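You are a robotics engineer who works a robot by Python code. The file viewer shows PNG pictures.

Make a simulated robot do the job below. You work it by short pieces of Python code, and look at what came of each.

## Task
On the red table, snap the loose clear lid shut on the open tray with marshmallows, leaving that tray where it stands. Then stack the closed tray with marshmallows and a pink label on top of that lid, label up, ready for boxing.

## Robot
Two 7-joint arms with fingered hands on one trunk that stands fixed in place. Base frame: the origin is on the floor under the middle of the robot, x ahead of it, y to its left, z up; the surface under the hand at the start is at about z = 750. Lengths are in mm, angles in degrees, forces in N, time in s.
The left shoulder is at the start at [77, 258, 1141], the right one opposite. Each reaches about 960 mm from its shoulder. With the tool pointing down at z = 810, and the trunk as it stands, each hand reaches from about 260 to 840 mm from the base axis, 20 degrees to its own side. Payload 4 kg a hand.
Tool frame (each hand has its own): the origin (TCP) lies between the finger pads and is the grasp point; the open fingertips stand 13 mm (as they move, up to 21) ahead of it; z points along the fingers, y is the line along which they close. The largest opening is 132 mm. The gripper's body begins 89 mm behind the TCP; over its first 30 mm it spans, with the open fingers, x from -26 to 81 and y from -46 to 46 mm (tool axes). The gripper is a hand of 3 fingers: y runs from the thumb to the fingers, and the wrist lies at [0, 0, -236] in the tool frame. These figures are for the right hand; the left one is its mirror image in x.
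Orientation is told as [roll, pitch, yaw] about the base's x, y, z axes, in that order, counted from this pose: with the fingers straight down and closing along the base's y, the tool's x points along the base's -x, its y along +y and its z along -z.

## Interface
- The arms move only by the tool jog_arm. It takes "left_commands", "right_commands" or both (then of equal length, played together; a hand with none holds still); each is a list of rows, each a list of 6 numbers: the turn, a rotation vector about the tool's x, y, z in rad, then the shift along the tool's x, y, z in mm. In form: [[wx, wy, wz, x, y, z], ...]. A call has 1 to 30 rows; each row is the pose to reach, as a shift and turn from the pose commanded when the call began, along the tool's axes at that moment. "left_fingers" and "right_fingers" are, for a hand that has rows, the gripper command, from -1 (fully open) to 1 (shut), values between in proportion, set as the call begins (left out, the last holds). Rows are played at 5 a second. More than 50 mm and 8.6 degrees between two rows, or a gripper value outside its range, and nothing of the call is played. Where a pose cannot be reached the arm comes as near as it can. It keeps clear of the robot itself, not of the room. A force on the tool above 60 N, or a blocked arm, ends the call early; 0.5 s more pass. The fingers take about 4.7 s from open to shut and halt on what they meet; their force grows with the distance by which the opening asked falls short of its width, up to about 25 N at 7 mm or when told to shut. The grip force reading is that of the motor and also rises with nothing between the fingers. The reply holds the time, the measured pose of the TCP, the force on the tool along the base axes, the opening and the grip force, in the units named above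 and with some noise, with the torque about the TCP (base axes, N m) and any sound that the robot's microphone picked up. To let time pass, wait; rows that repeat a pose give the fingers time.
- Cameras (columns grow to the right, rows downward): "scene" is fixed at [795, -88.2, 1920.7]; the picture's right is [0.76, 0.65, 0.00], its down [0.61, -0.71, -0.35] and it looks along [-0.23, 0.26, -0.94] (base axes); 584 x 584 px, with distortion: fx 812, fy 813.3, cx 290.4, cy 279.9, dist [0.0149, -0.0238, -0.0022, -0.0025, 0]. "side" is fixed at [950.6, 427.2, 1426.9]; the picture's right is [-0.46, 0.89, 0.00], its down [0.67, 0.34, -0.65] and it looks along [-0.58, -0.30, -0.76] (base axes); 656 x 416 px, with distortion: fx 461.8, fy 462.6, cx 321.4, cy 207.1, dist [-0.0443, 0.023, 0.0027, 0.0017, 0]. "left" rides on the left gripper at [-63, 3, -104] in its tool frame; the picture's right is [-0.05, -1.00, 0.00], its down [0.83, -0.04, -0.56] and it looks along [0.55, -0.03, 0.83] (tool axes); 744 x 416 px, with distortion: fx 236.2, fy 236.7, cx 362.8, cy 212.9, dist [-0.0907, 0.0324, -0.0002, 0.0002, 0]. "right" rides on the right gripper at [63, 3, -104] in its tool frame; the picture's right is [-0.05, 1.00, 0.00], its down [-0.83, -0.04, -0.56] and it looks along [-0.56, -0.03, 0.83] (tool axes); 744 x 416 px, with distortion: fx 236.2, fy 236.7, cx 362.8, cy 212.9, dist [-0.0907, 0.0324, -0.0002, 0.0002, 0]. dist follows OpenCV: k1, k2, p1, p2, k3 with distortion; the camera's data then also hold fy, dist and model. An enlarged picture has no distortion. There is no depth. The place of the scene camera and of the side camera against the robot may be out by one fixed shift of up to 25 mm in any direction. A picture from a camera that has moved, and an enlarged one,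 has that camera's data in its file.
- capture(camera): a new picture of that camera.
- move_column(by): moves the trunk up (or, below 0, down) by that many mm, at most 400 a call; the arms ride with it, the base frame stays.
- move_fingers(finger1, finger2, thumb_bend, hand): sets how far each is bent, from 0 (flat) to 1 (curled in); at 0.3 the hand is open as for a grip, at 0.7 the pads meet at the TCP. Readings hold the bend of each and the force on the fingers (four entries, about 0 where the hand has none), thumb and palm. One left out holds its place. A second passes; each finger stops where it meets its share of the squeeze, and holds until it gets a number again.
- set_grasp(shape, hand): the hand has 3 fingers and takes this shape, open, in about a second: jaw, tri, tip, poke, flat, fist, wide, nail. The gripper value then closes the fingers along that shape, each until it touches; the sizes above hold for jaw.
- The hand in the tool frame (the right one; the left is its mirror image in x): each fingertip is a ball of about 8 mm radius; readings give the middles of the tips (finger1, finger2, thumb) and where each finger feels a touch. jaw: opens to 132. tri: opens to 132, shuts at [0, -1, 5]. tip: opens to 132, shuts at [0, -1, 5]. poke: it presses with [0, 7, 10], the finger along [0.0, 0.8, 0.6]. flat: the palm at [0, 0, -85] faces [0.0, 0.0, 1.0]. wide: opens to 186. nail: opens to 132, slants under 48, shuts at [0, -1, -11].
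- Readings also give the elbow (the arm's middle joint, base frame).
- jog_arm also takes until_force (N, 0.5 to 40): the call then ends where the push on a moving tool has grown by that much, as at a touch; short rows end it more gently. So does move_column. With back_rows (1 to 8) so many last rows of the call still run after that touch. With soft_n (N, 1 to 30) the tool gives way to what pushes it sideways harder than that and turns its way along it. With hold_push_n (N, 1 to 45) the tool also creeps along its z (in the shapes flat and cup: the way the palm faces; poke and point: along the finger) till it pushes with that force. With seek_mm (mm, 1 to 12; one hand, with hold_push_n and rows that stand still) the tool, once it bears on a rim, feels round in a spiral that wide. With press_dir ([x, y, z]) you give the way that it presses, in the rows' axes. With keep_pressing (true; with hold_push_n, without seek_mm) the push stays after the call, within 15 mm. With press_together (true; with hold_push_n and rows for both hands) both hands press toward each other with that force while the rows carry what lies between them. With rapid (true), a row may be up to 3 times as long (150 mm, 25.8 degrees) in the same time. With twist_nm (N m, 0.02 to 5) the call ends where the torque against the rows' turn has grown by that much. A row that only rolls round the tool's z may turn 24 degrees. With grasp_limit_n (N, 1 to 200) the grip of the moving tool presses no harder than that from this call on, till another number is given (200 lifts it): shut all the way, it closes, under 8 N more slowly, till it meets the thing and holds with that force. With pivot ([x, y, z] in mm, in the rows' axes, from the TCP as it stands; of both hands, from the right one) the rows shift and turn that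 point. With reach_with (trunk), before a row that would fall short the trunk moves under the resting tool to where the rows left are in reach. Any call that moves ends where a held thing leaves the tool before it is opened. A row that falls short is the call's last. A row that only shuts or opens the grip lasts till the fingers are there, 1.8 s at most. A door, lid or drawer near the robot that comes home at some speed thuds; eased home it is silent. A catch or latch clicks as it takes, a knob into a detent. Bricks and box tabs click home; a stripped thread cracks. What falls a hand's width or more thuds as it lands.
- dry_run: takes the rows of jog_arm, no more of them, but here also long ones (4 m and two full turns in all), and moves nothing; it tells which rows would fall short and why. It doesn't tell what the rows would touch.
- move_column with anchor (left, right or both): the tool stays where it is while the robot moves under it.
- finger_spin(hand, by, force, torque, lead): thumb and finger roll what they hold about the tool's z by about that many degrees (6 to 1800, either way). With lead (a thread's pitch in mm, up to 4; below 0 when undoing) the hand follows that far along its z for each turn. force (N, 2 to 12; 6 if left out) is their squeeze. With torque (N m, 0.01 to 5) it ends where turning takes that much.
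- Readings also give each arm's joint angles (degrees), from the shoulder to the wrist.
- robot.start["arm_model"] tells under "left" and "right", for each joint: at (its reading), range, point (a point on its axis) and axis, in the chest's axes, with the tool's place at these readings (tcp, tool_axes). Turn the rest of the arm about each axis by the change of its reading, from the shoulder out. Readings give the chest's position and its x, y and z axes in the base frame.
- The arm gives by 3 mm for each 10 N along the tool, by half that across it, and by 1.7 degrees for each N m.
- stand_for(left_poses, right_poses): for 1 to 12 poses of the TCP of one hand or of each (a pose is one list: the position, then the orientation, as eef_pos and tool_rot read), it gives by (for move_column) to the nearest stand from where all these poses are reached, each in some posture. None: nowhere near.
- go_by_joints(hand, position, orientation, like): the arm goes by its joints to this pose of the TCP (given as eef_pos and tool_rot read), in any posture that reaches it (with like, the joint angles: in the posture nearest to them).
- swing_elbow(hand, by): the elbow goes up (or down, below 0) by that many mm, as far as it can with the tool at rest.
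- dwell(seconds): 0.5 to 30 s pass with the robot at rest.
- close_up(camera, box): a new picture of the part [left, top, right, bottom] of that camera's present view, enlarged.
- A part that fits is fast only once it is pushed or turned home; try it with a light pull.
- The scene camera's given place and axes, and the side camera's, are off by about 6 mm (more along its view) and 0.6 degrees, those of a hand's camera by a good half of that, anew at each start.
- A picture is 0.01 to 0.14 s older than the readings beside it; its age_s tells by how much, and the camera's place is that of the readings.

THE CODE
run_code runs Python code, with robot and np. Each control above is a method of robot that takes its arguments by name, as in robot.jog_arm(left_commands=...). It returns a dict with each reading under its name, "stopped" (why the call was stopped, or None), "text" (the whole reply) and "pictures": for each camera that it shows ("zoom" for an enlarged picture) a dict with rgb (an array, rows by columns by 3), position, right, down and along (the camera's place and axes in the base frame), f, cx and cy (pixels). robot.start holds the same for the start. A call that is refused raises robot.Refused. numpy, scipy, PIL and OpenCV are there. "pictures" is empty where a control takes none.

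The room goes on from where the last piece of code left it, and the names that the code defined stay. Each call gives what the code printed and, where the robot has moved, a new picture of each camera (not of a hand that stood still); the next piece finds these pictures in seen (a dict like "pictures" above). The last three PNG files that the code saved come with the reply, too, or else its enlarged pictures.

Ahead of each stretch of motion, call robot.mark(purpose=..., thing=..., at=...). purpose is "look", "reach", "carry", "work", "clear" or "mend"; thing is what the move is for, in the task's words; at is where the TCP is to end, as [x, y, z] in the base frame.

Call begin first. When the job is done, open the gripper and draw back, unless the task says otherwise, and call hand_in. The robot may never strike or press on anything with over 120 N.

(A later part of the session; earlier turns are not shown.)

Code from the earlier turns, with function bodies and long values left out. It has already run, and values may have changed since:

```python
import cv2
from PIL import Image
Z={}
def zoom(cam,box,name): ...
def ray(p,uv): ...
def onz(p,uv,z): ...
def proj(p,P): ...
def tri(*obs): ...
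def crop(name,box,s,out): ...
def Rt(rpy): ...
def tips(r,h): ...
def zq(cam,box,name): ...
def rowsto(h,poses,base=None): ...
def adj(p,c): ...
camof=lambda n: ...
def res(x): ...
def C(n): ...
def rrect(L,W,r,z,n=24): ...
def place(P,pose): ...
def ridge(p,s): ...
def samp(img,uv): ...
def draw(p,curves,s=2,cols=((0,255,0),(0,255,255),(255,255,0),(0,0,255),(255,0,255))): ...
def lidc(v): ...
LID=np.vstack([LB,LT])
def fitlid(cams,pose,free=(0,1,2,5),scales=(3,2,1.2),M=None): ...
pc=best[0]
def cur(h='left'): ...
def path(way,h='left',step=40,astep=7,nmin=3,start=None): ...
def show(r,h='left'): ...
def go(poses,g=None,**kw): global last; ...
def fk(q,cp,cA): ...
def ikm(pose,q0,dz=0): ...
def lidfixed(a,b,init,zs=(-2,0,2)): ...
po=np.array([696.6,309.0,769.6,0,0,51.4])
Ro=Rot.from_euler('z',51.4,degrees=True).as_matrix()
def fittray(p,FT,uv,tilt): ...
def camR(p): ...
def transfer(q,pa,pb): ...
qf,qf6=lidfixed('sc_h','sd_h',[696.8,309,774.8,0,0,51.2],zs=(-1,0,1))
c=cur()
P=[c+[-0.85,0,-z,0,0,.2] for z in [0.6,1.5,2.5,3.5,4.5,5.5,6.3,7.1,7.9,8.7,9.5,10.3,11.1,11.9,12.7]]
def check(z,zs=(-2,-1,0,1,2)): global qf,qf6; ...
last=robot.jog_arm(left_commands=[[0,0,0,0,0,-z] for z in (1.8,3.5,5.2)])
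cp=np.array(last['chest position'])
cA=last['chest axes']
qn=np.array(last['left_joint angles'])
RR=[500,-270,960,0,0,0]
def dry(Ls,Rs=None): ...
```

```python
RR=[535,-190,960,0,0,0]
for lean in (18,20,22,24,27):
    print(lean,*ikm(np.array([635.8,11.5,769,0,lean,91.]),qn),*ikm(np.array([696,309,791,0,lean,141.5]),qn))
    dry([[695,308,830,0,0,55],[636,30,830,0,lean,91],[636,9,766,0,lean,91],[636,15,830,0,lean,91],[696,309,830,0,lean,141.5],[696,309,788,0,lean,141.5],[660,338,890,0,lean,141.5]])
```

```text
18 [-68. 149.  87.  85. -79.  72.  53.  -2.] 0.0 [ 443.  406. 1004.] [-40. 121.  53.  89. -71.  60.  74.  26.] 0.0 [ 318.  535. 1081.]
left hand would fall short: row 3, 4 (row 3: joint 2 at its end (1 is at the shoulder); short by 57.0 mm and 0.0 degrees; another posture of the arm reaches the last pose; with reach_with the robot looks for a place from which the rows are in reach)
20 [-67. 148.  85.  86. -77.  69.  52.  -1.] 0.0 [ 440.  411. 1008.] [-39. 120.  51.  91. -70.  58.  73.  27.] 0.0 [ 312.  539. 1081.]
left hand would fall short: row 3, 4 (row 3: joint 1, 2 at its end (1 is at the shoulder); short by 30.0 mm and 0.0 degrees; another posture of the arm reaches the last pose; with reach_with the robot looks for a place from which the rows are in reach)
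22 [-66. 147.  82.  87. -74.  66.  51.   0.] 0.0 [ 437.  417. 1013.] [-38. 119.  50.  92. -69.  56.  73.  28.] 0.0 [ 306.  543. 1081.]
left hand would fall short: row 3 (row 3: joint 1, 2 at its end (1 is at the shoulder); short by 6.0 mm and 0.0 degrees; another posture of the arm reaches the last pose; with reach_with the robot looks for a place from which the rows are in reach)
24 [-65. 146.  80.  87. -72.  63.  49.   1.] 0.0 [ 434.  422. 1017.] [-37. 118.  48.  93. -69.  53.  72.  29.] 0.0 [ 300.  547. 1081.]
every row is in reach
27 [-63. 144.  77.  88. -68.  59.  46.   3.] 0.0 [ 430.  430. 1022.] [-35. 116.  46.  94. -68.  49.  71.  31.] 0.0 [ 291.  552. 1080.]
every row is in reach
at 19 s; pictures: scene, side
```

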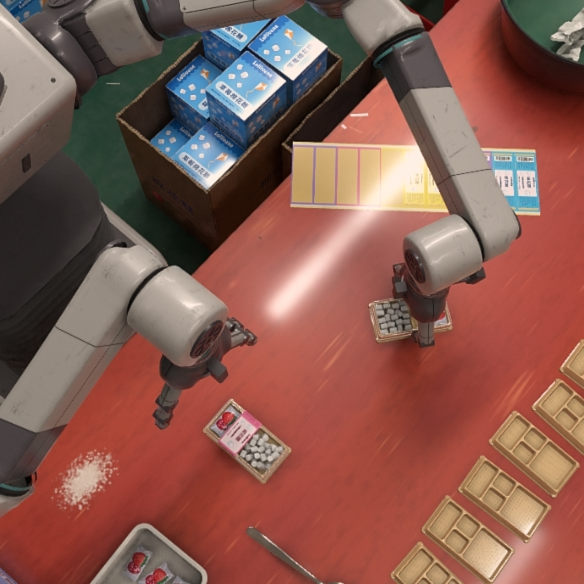

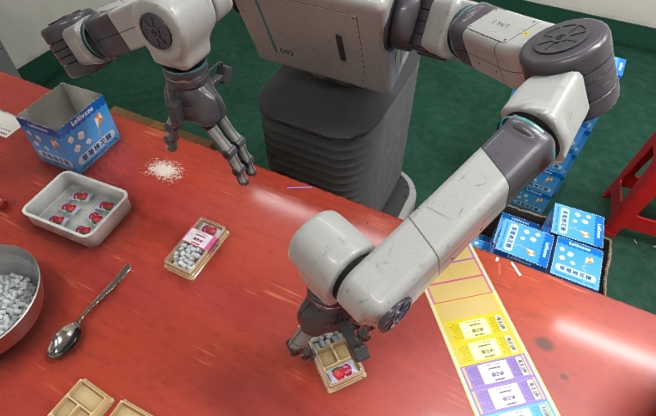

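```python
robot.mark(purpose='clear',thing='clear lid on the open tray',at=[695.3,308,800])
last=robot.jog_arm(left_commands=[[0,0,0,0,0,z] for z in (1.2,2.2)]);print(cur(),last['left_force'])
last=robot.jog_arm(left_commands=[[0,0,0,0,0,0]],left_fingers=-0.1);show(last)
LEAN=25
P=path([[695.3,308,850,0,3,55],[636,45,860,0.4,LEAN,91.2],[635.8,15,800,0.4,LEAN,91.2]],step=36,astep=6.5)
cr=cur('right');u=np.clip(np.arange(1,len(P)+1)/(len(P)-3),0,1);u=3*u**2-2*u**3
PR=[cr+(np.array(RR)-cr)*a for a in u]
print(P);dry(P,PR)
```

```text
[696.3 309.  772.7   1.1  -0.1  51.4] [-0.4, 0.2, -0.6]
stopped: None
time_s: 21.4
left_eef_pos: [696.3, 309.0, 772.7]
left_tool_rot: [1.1, -0.1, 51.4]
left_force: [0.1, -0.1, -0.2]
left_mean force: [0.11, 0.02, -0.06]
left_torque: [0.02, 0.03, 0.01]
left_grip_width: 72.2
left_grasp_force: 0.1
left_shape: jaw
left_bend: [0.48, 0.48, 0.48]
left_finger forces: [0.1, 0.0, 0.0, 0.1, 0.0, 0.0]
left_fingertips: [[-11.1, 44.5, 5.0], [12.5, 43.7, 4.4], [0.2, -44.7, 3.8]]
left_joint angles: [-39.4, 136.4, 46.1, 78.0, -64.9, 73.6, -15.9]
left_elbow: [371.5, 478.2, 1111.7]
left joints allow a turn about the tool's z of: [150.0, -190.0]
trunk travel left (down, up): [-70.0, 391.0]
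chest position: [102.9, 0.8, 1019.5]
[[695.7  307.07 789.4    0.87   0.71  52.41]
 [693.58 298.59 809.74   0.59   2.2   54.48]
 [689.3  280.41 828.56   0.36   4.43  57.79]
 [683.28 254.26 842.03   0.22   7.1   61.95]
 [676.29 223.56 850.17   0.17   9.94  66.49]
 [668.83 190.61 854.23   0.18  12.81  71.15]
 [661.28 156.95 855.38   0.23  15.62  75.77]
 [654.06 123.72 854.07   0.28  18.29  80.17]
 [647.55  92.14 849.61   0.32  20.7   84.13]
 [642.16  63.75 841.31   0.36  22.69  87.41]
 [638.32  40.47 829.01   0.38  24.1   89.72]
 [636.32  24.17 814.09   0.4   24.83  90.91]
 [635.8   15.   800.     0.4   25.    91.2 ]]
every row is in reach
at 21 s; pictures: scene, left, side
```

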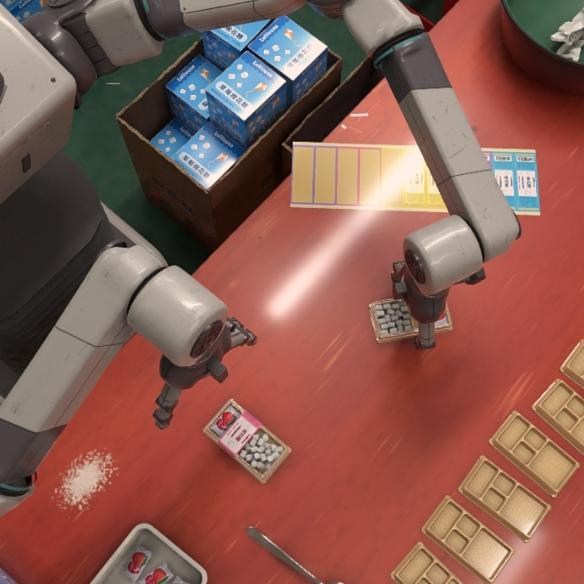

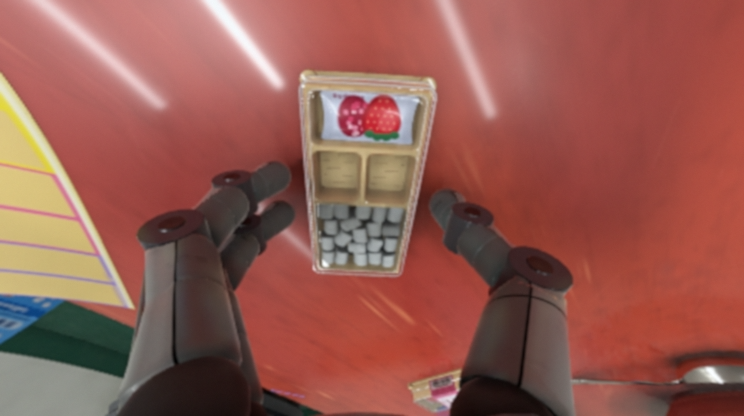

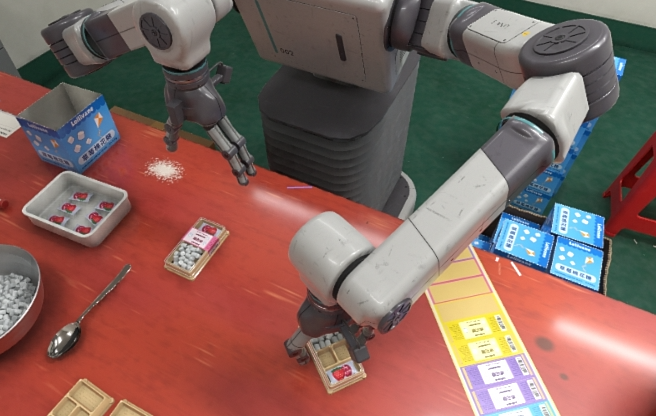

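```python
robot.mark(purpose='reach',thing='closed tray with marshmallows and a pink label',at=[635.8,11.7,770])
last=robot.jog_arm(left_commands=rowsto('left',P),right_commands=rowsto('right',PR),left_fingers=-1);print(last['stopped'],last['text'])
def drawtips(p,curves=()):
    im=draw(p,curves)
    for t in tips(last,'left'):
        u=proj(p,t)[0]*2; cv2.circle(im,(int(u[0]),int(u[1])),int(16*p['f']/((t-p['position'])@p['along'])),(0,255,0),1)
    return Image.fromarray(im)
p=zq('left',[170,70,560,290],'l_c');drawtips(p,[place(LID,pc)]).save('a.png')
zq('scene',[185,370,315,500],'sc_c');drawtips(C('sc_c'),[place(LID,pc)]).save('b.png')
zq('side',[140,180,260,290],'sd_c');drawtips(C('sd_c'),[place(LID,pc)]).save('c.png')
```

```text
None time_s: 25.2
left_eef_pos: [634.4, 14.2, 800.6]
left_tool_rot: [0.6, 24.9, 91.0]
left_force: [0.4, -0.2, 1.0]
left_torque: [0.0, -0.01, 0.01]
left_grip_width: 131.4
left_grasp_force: 0.2
left_shape: jaw
left_bend: [0.3, 0.3, 0.27]
left_finger forces: [0.1, 0.0, 0.1, 0.0, 0.0, 0.0]
left_fingertips: [[-12.3, 74.4, 4.6], [12.6, 73.9, 4.7], [-0.8, -75.4, 4.2]]
left_joint angles: [-51.6, 146.3, 67.5, 89.6, -58.6, 58.2, 45.6]
left_elbow: [425.2, 423.4, 1075.6]
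right_eef_pos: [533.1, -191.0, 961.3]
right_tool_rot: [0.1, 0.0, 0.1]
right_force: [-0.1, 0.4, 0.4]
right_torque: [0.01, 0.03, -0.01]
right_grip_width: 131.9
right_grasp_force: 0.1
right_shape: jaw
right_bend: [0.3, 0.3, 0.3]
right_finger forces: [0.1, 0.1, 0.0, 0.0, 0.1, 0.0]
right_fingertips: [[12.1, 73.9, 5.1], [-12.0, 74.0, 4.7], [-0.1, -75.4, 4.3]]
right_joint angles: [128.6, 52.7, -74.3, 123.9, 114.6, -107.3, -13.7]
right_elbow: [355.1, -509.7, 1077.0]
left joints allow a turn about the tool's z of: [220.0, -120.0]
right joints allow a turn about the tool's z of: [190.0, -160.0]
trunk travel left (down, up): [-70.0, 391.0]
chest position: [104.7, 0.3, 1017.7]
chest axes: [[0.9229, 0.0001, -0.385], [0.0, 1.0, 0.0003], [0.385, -0.0003, 0.9229]]
at 25 s; pictures: scene, right, left, side, a.png, b.png, c.png
```

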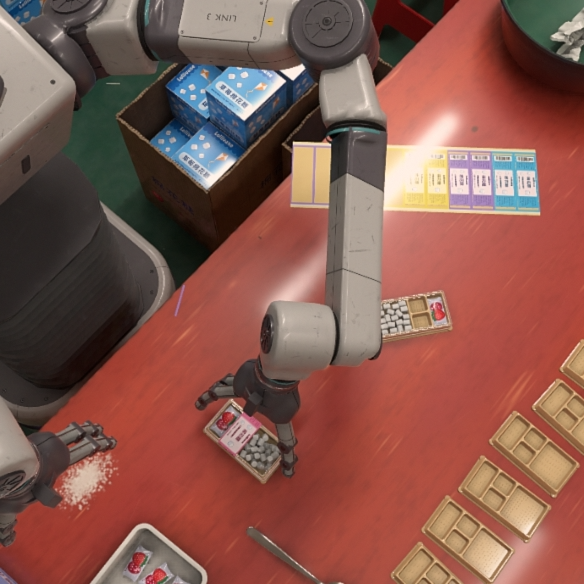

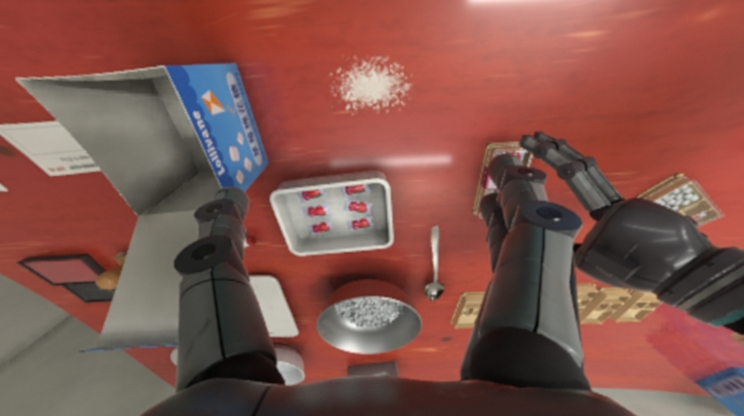

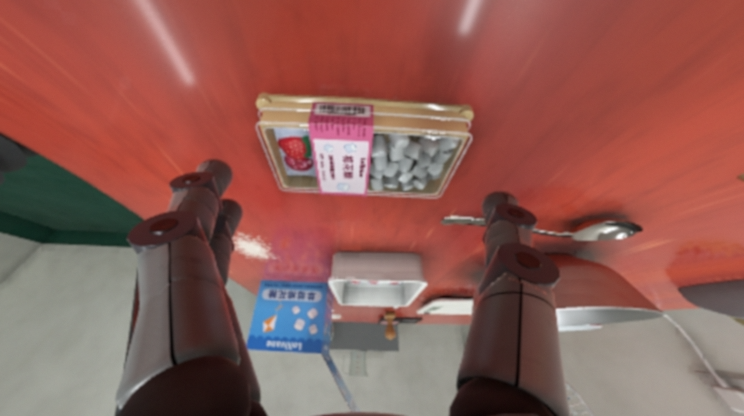

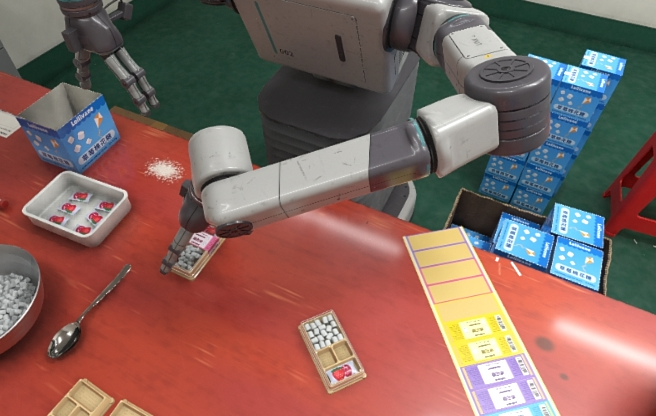

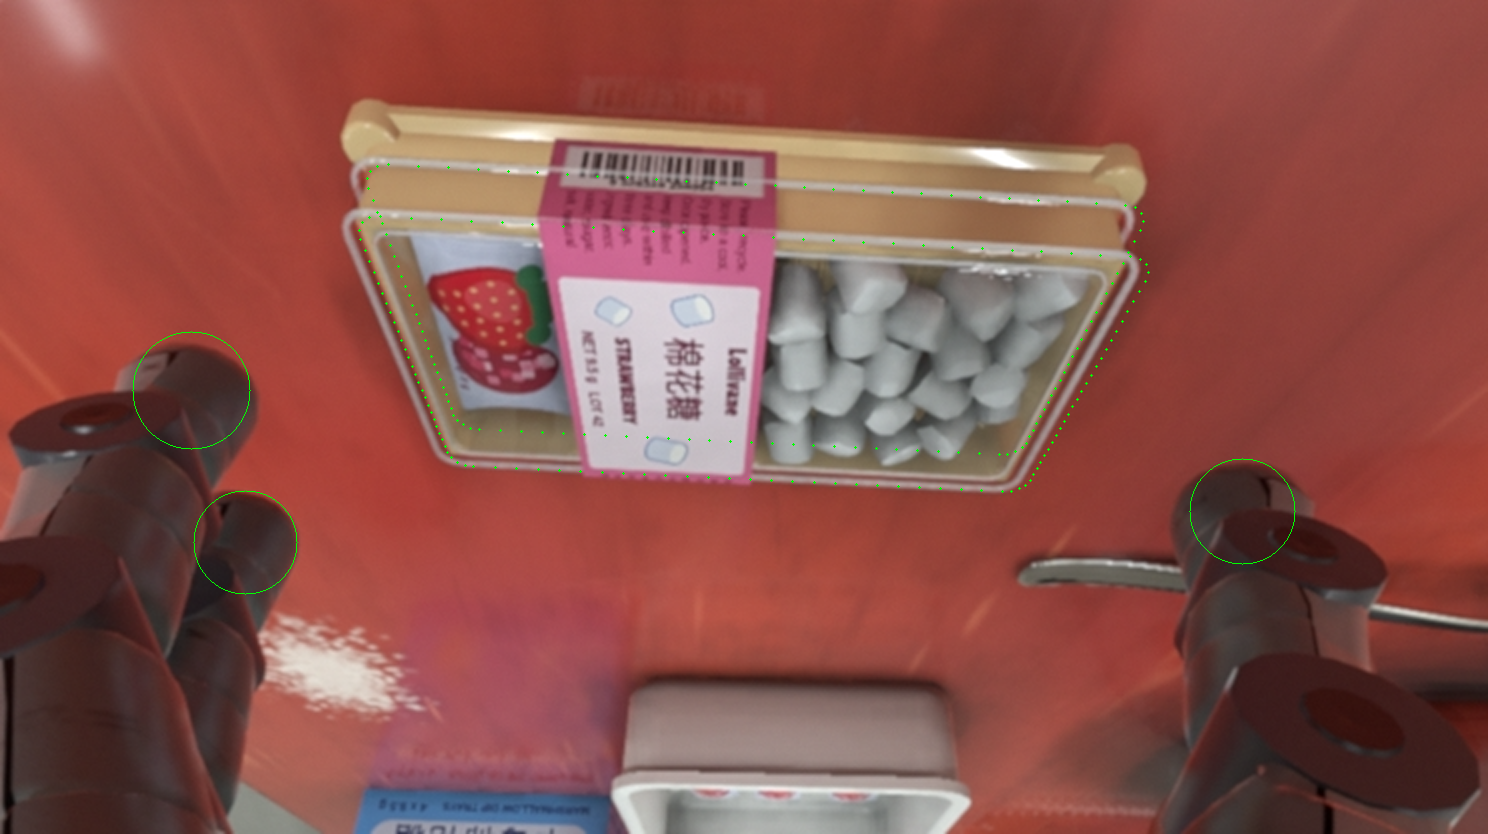

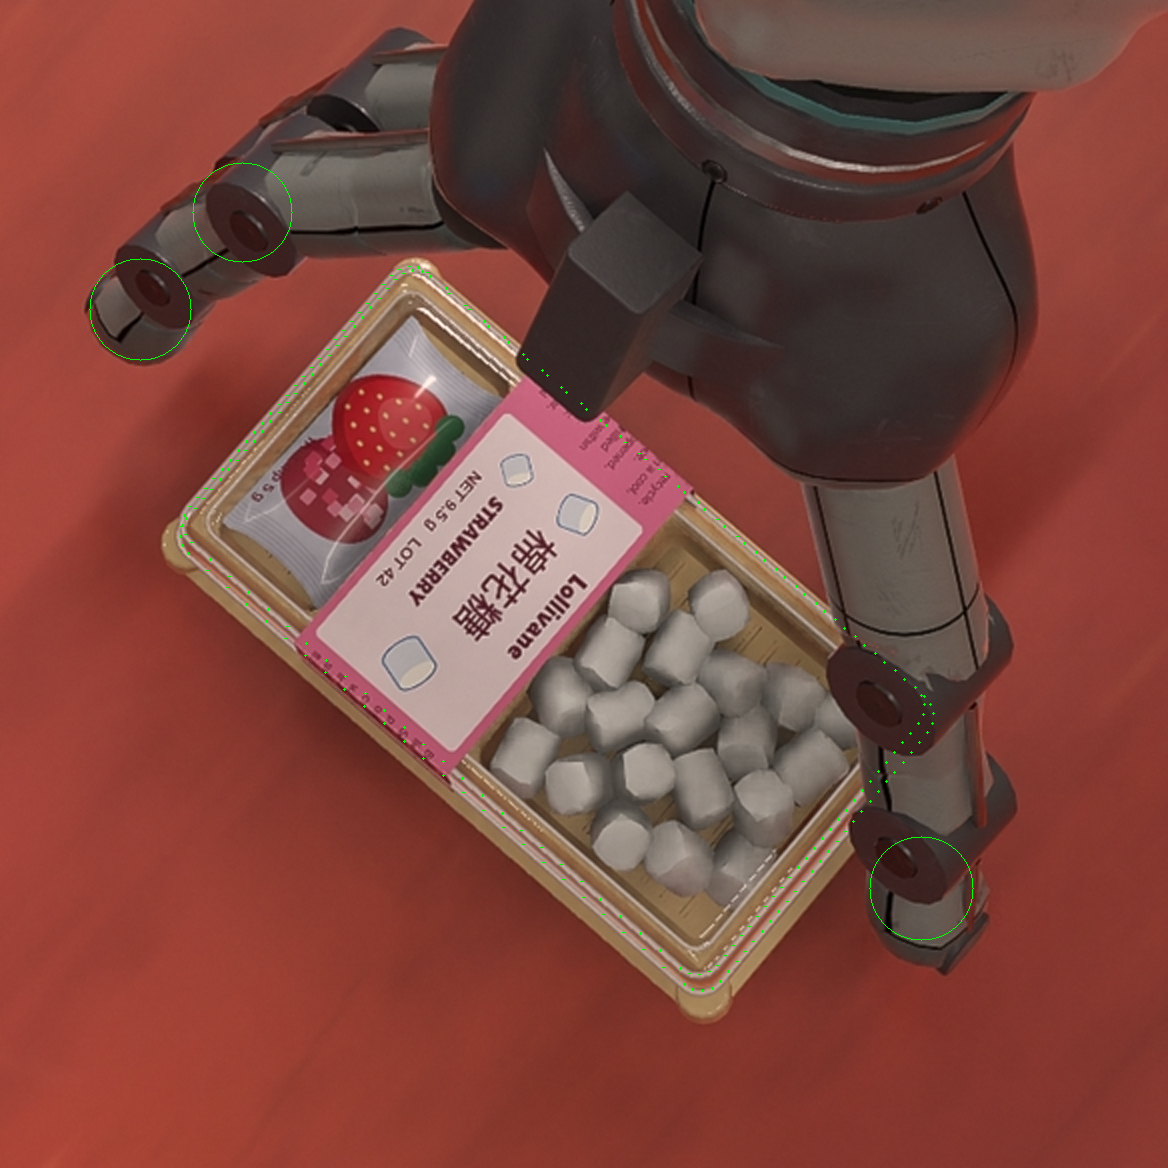

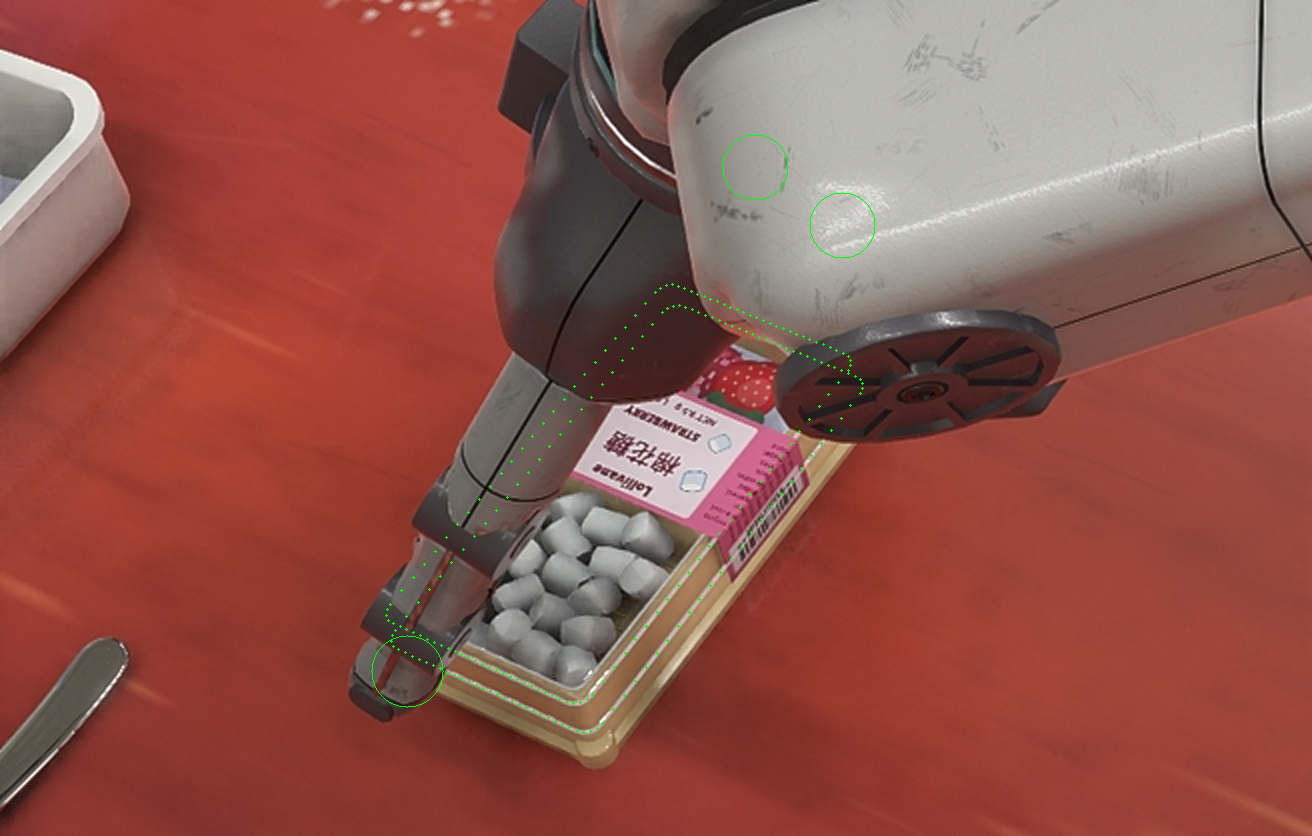

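```python
qc,fv=fitlid([Z['l_c']],[634,9.7,761.8,.3,0,1.1],scales=(4,3,2,1.2));print(qc,fv)
qc6,fv=fitlid([Z['l_c']],qc,free=range(6),scales=(2,1.2));print(qc6,fv)
zq('scene',[360,265,460,365],'sc_d');zq('side',[285,303,380,398],'sd_d')
qd,qd6=lidfixed('sc_d','sd_d',[696.7,309.3,761.8,0,0,51.5],zs=(-1,0,1))
Image.fromarray(draw(C('sd_d'),[place(LID,qd)])).save('a.png')
P=[[634.9,13.4,795,.5,25,91.1],[635.2,12.4,787,.4,25,91.2],[635.2,11.8,780,.4,25,91.2],[635.2,11.8,775,.4,25,91.2],[635.2,11.8,772,.4,25,91.2],[635.2,11.8,770.7,.4,25,91.2],[635.2,11.8,770,.4,25,91.2]]
print(robot.dry_run(left_commands=rowsto('left',P))['text'])
```

```text
[633.84  10.43 762.13   0.3    0.     0.97] -9.663251015268127
[633.78  10.38 762.15   0.01  -0.2    1.13] -9.741451957870739
fixed 4dof [696.92 308.63 761.79   0.     0.    51.57] -18.76798870754638 6dof [697.03 308.56 761.86  -1.02   0.21  51.6 ] -19.51421610571997
every row is in reach
left fingertips at the last pose, as now bent (base frame): [[562.0, 19.0, 760.0], [562.0, -3.0, 770.0], [711.0, 11.0, 765.0]]
at 25 s; pictures: scene, side, a.png
```

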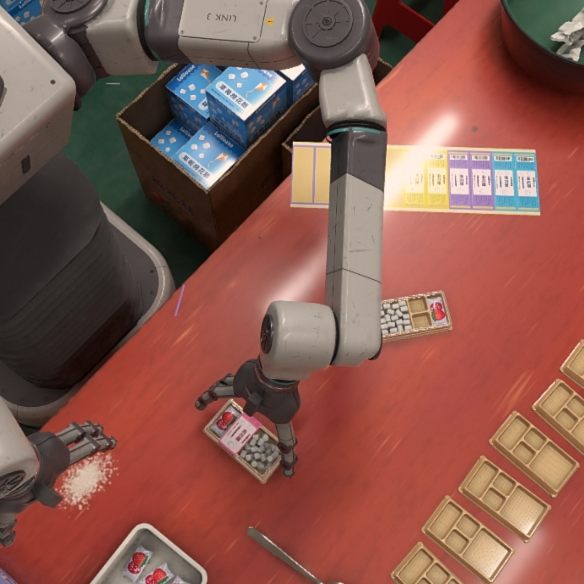

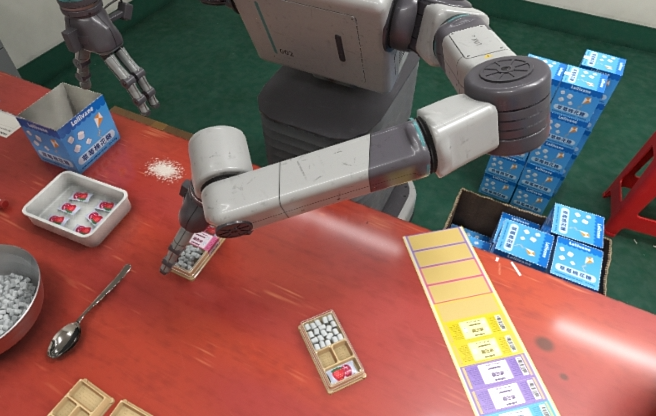

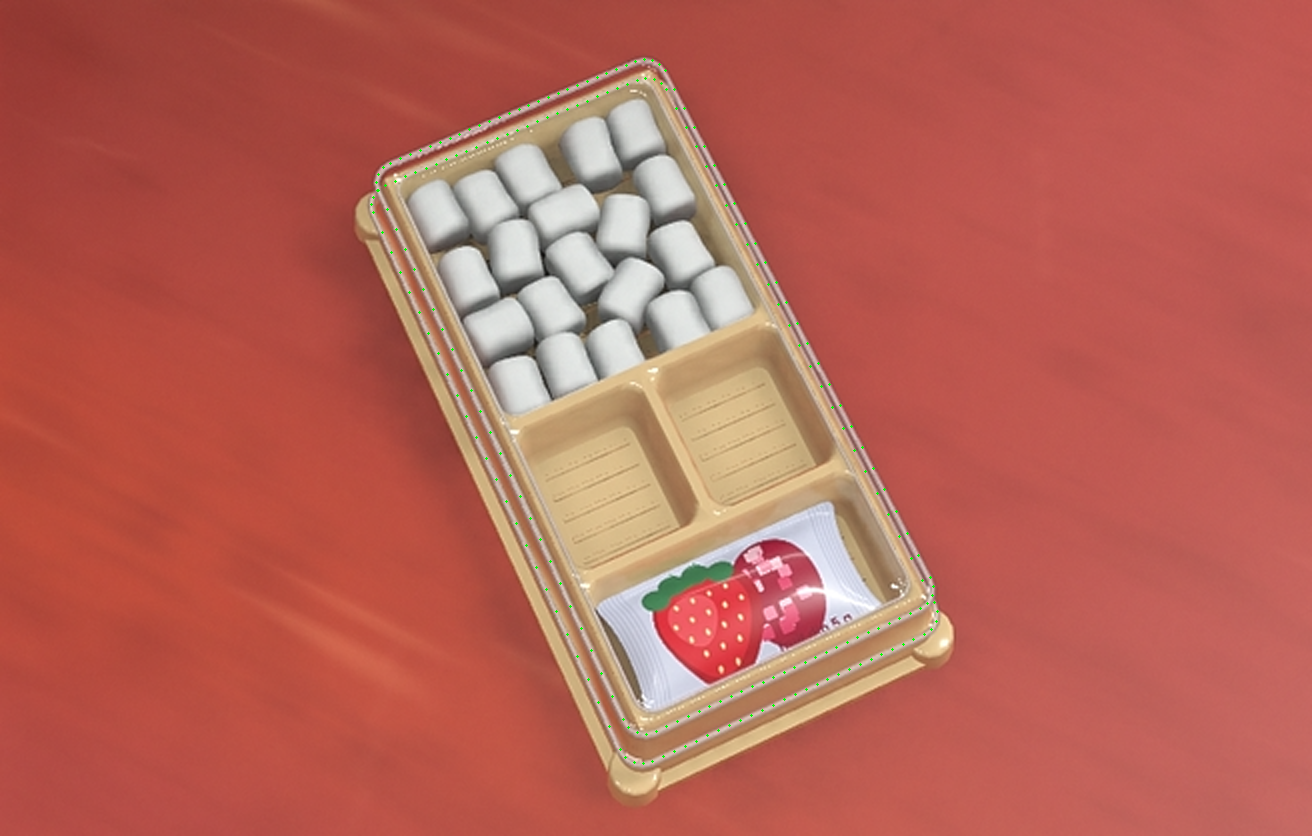

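```python
P=[[634.6,13.4,795,.5,25,91.1],[634.8,12.6,787,.4,25,91.1],[634.8,12.1,780,.4,25,91.1],[634.8,12.1,775,.4,25,91.1],[634.8,12.1,772,.4,25,91.1],[634.8,12.1,770.7,.4,25,91.1]]
go(P,until_force=4);print(tips(last,'left'))
p=zq('left',[170,70,560,290],'l_c');qc,fv=fitlid([p],qc6,scales=(4,3,2,1.2));print(qc,fv);drawtips(p,[place(LID,qc)]).save('a.png')
```

```text
stopped: None
time_s: 27.7
left_eef_pos: [636.1, 11.5, 769.8]
left_tool_rot: [0.2, 25.2, 91.3]
left_force: [1.1, 0.0, 0.6]
left_torque: [0.01, 0.0, 0.03]
left_grip_width: 131.4
left_grasp_force: 0.0
left_shape: jaw
left_bend: [0.3, 0.3, 0.27]
left_finger forces: [0.0, 0.1, 0.0, 0.1, 0.0, 0.0]
left_fingertips: [[-12.3, 74.4, 4.6], [12.6, 73.9, 4.7], [-0.8, -75.4, 4.2]]
left_joint angles: [-55.1, 146.3, 67.7, 89.6, -61.3, 55.6, 46.1]
left_elbow: [427.3, 419.7, 1058.5]
left joints allow a turn about the tool's z of: [220.0, -120.0]
trunk travel left (down, up): [-70.0, 391.0]
chest position: [104.6, 0.2, 1018.0]
[[561.49  19.09 760.64]
 [562.5   -3.47 771.15]
 [711.49  12.03 765.42]]
[634.18  10.75 761.22   0.01  -0.2    1.31] -8.753406306465816
at 28 s; pictures: scene, left, side, a.png
```

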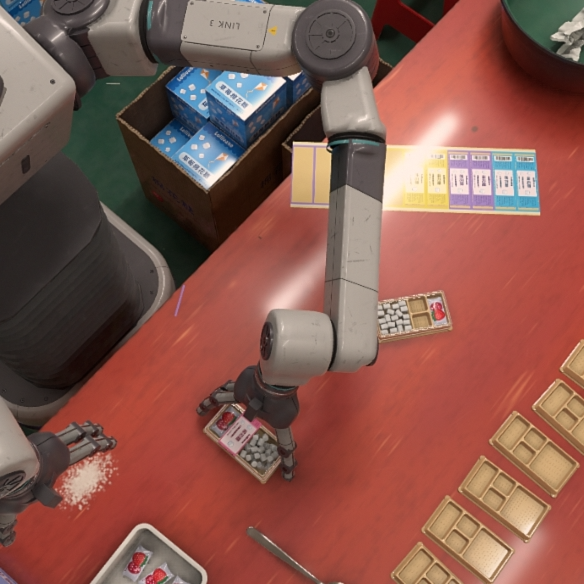

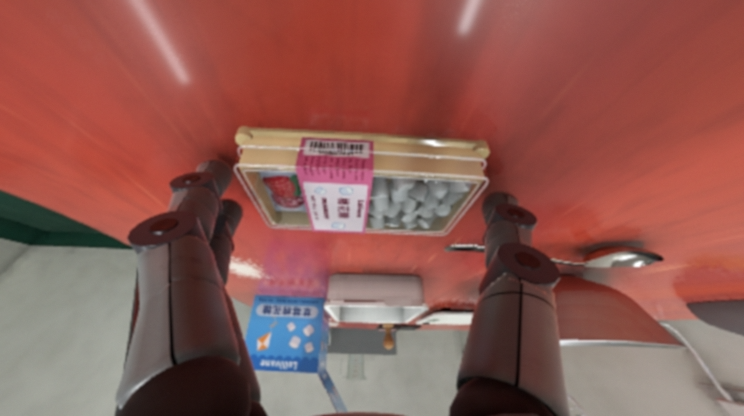

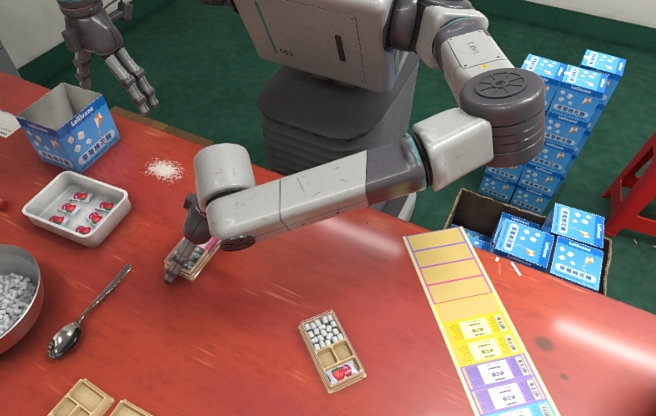

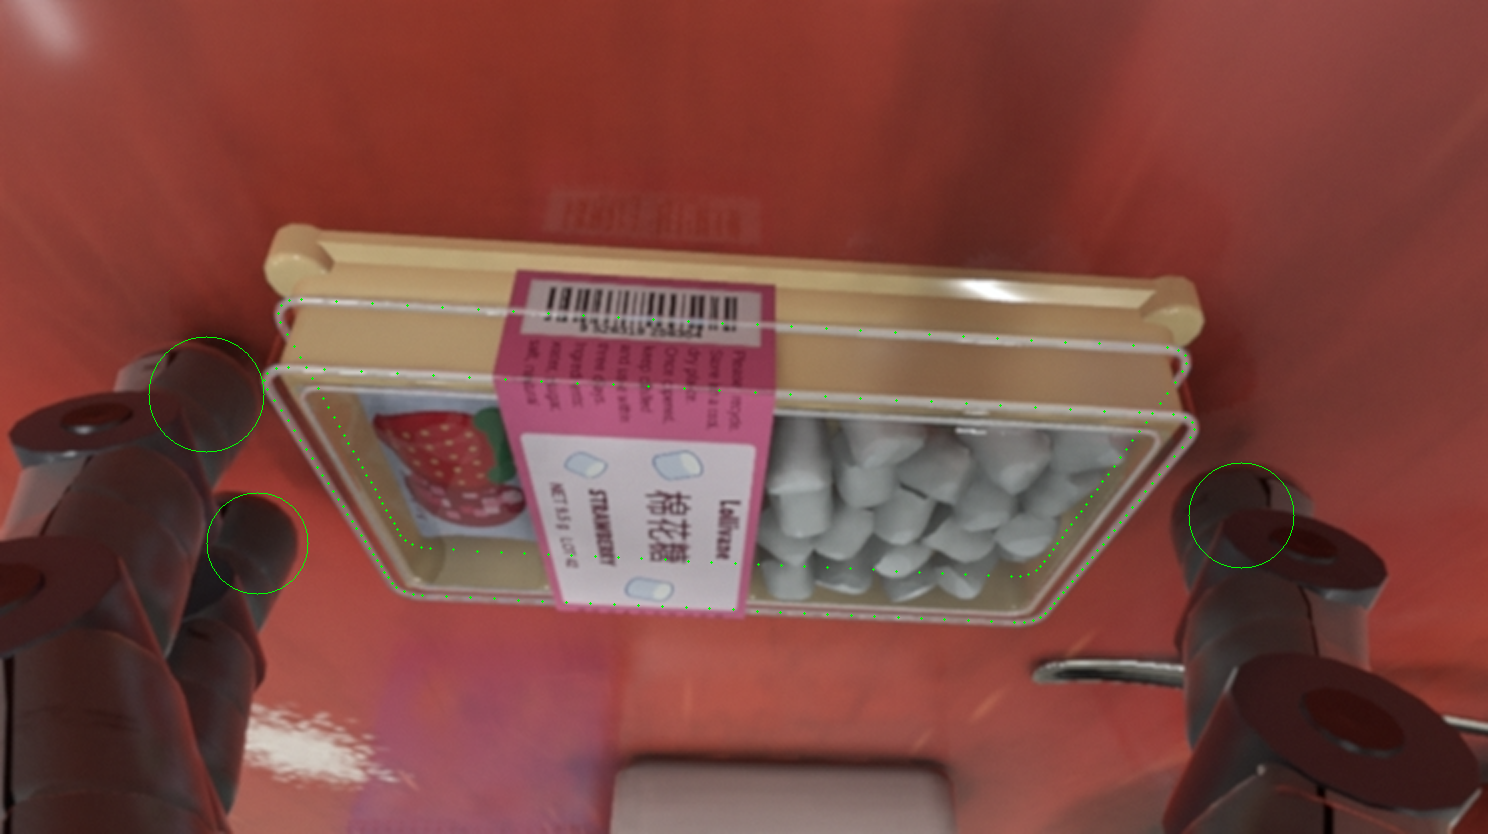

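```python
last=robot.jog_arm(left_commands=[[0,0,0,0,0,0]]*2,left_fingers=1,grasp_limit_n=7);show(last);print(tips(last,'left'))
p=zq('left',[170,70,560,290],'l_cg');qcg,fv=fitlid([p],qc,scales=(4,3,2));qcg,fv=fitlid([p],qcg,free=range(6),scales=(3,2,1.2));print(qcg,fv);drawtips(p,[place(LID,qcg)]).save('a.png')
```

```text
stopped: None
time_s: 29.6
left_eef_pos: [636.1, 11.4, 770.0]
left_tool_rot: [0.2, 25.3, 91.4]
left_force: [0.0, 0.3, 1.5]
left_mean force: [-0.19, 0.06, 0.14]
left_torque: [0.03, 0.01, 0.01]
left_grip_width: 105.9
left_grasp_force: 7.2
left_shape: jaw
left_bend: [0.39, 0.39, 0.37]
left_finger forces: [2.9, 4.0, 0.0, 0.0, 6.9, 0.1]
left_fingertips: [[-11.9, 60.5, 5.8], [12.5, 60.3, 5.6], [-0.8, -64.2, 4.4]]
left_touch: [[-11.8, 53.4, 6.2], [11.3, 53.9, 5.7], [-0.7, -56.1, 2.3]]
left_joint angles: [-55.1, 146.3, 67.7, 89.6, -61.3, 55.6, 46.1]
left_elbow: [427.3, 419.7, 1058.5]
left joints allow a turn about the tool's z of: [220.0, -120.0]
trunk travel left (down, up): [-70.0, 391.0]
chest position: [104.6, 0.2, 1018.0]
[[575.39  18.29 759.86]
 [576.13  -3.67 770.47]
 [700.3   11.72 765.48]]
[635.08   8.38 759.5   -0.94   0.83   0.32] -7.176362716802671
at 30 s; pictures: scene, left, side, a.png
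```

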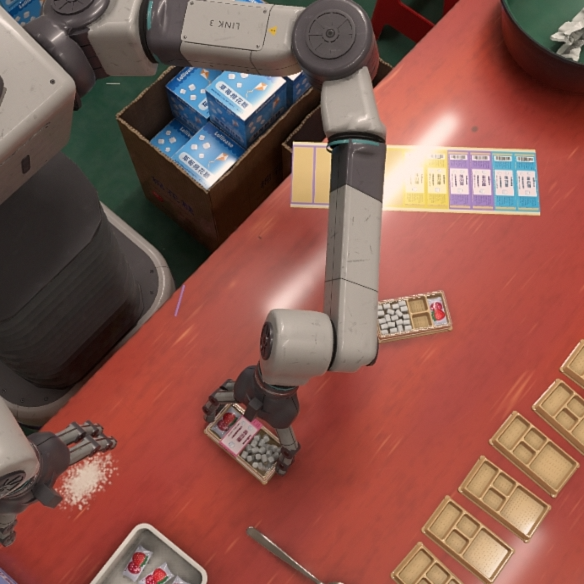

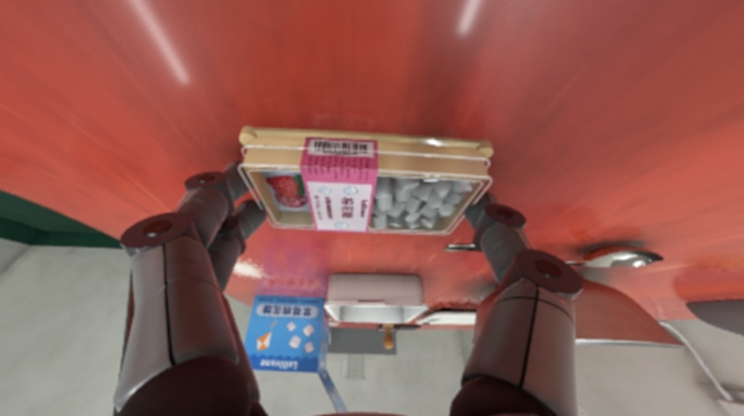

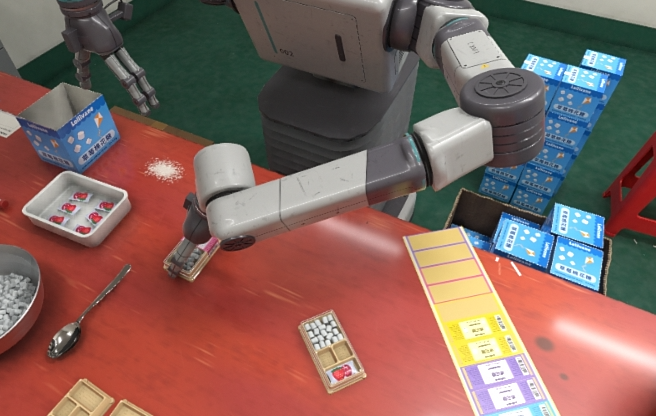

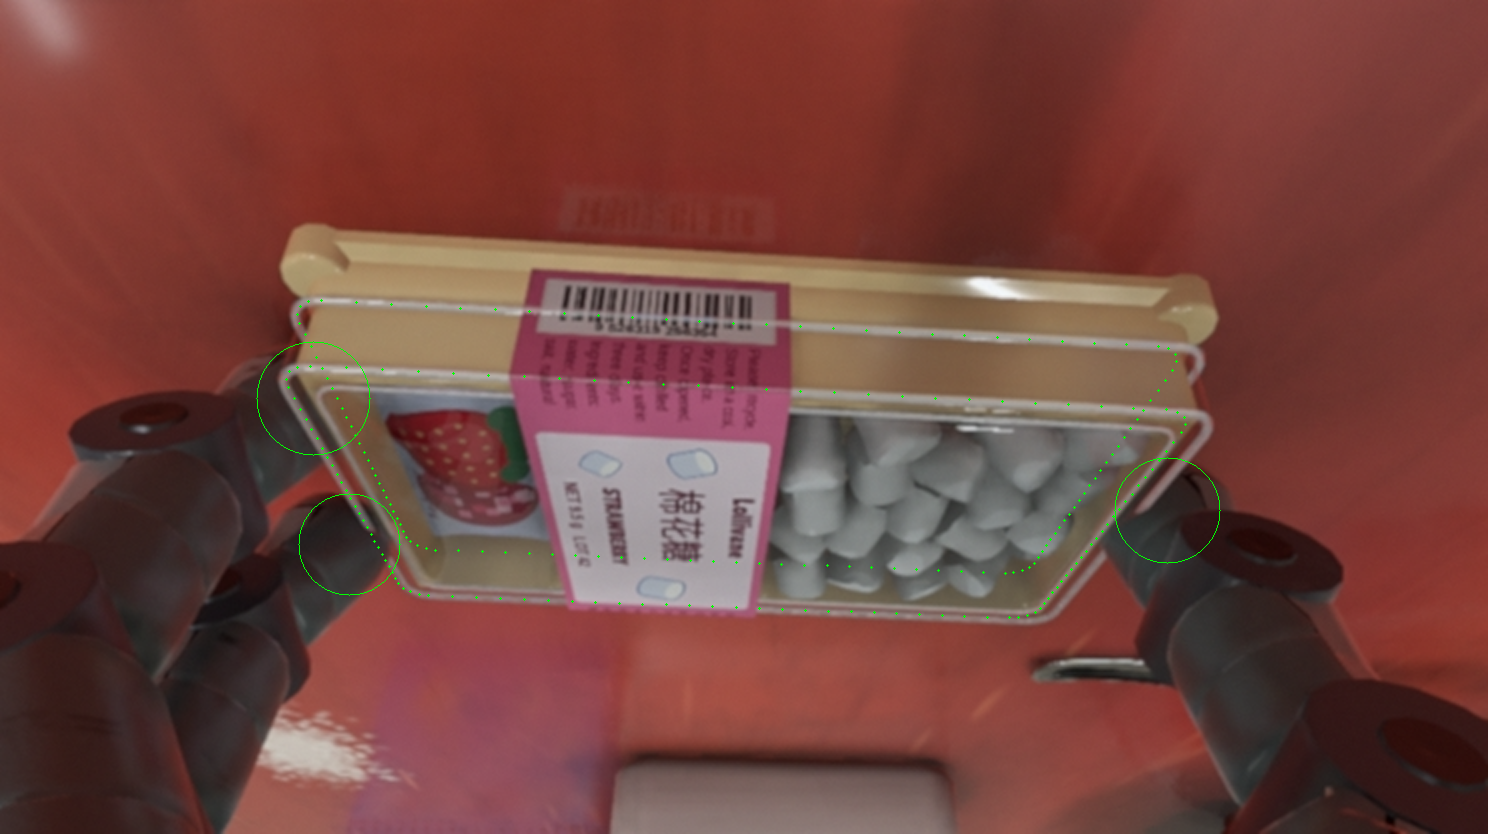

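```python
qcg,fv=fitlid([Z['l_cg']],transfer(qc,Z['l_c'],Z['l_cg'])+[1.8,0.2,0,0,0,0.2],free=range(6),scales=(2,1.2));print(qcg,fv)
c=cur()
P=path([[636.1,14,845,.2,25.3,91.4],[694.3,308.2,860,.2,25.3,141.5],[694.3,308.2,801,.2,25.3,141.5]],step=32,astep=6.5)
P=np.vstack([c+[0,0,5,0,0,0],P]);print(P)
t=robot.dry_run(left_commands=rowsto('left',np.vstack([P,P[-1]-[0,0,14,0,0,0]])))['text'];print(t)
if t.startswith('every row'):
    robot.mark(purpose='carry',thing='closed tray with marshmallows and a pink label',at=[694.3,308.2,791])
    go(P)
    p=zq('left',[170,70,560,290],'l_s');zq('scene',[360,255,465,360],'sc_s');zq('side',[285,290,380,398],'sd_s')
    qs,qs6=lidfixed('sc_s','sd_s',[696.9,308.6,cur()[2]-7.5,0,0,51.5])
    Image.fromarray(draw(p,[place(LID,transfer(qcg,Z['l_cg'],p))])).save('a.png')
    Image.fromarray(draw(C('sc_s'),[place(LID,qs)])).save('b.png');Image.fromarray(draw(C('sd_s'),[place(LID,qs)])).save('c.png')
```

```text
[636.19  10.68 761.17  -0.2   -0.04   1.4 ] -8.026172507077025
[[636.1   11.4  775.     0.2   25.3   91.4 ]
 [636.39  13.36 784.32   0.2   25.3   91.65]
 [637.7   20.55 801.44   0.2   25.3   92.78]
 [640.46  35.08 817.96   0.2   25.3   95.16]
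 [644.53  56.05 831.17   0.2   25.3   98.66]
 [649.47  81.3  840.66   0.2   25.3  102.91]
 [654.94 109.13 846.99   0.2   25.3  107.62]
 [660.7  138.35 850.85   0.2   25.3  112.58]
 [666.58 168.08 852.82   0.2   25.3  117.64]
 [672.41 197.55 853.32   0.2   25.3  122.66]
 [678.05 226.04 852.05   0.2   25.3  127.51]
 [683.32 252.71 848.39   0.2   25.3  132.05]
 [688.01 276.43 841.48   0.2   25.3  136.09]
 [691.72 295.16 830.24   0.2   25.3  139.28]
 [693.81 305.73 815.18   0.2   25.3  141.08]
 [694.3  308.2  801.     0.2   25.3  141.5 ]]
every row is in reach
left fingertips at the last pose, as now bent (base frame): [[650.0, 267.0, 778.0], [667.0, 254.0, 789.0], [736.0, 357.0, 785.0]]
stopped: None
time_s: 34.0
left_eef_pos: [693.3, 308.2, 802.6]
left_tool_rot: [-0.1, 25.2, 141.2]
left_force: [-0.1, -0.4, -0.9]
left_torque: [-0.02, -0.02, 0.01]
left_grip_width: 105.7
left_grasp_force: 6.6
left_shape: jaw
left_bend: [0.39, 0.39, 0.37]
left_finger forces: [2.9, 4.1, 0.0, 0.0, 7.0, 0.0]
left_fingertips: [[-11.9, 60.5, 5.8], [12.4, 58.6, 5.0], [-0.8, -64.2, 4.4]]
left_touch: [[-12.0, 53.2, 5.4], [10.8, 54.5, 6.1], [-0.2, -56.9, 1.8]]
left_joint angles: [-42.3, 113.8, 59.3, 94.6, -73.9, 57.4, 73.8]
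left_elbow: [289.0, 559.6, 1061.7]
left joints allow a turn about the tool's z of: [240.0, -100.0]
trunk travel left (down, up): [-70.0, 391.0]
chest position: [102.6, 1.0, 1018.8]
fixed 4dof [696.97 309.34 794.88   0.     0.    51.26] -14.660305495846906 6dof [696.88 309.4  794.9    0.78  -0.01  51.28] -14.92332632524122
at 34 s; pictures: scene, left, side, a.png, b.png, c.png
```

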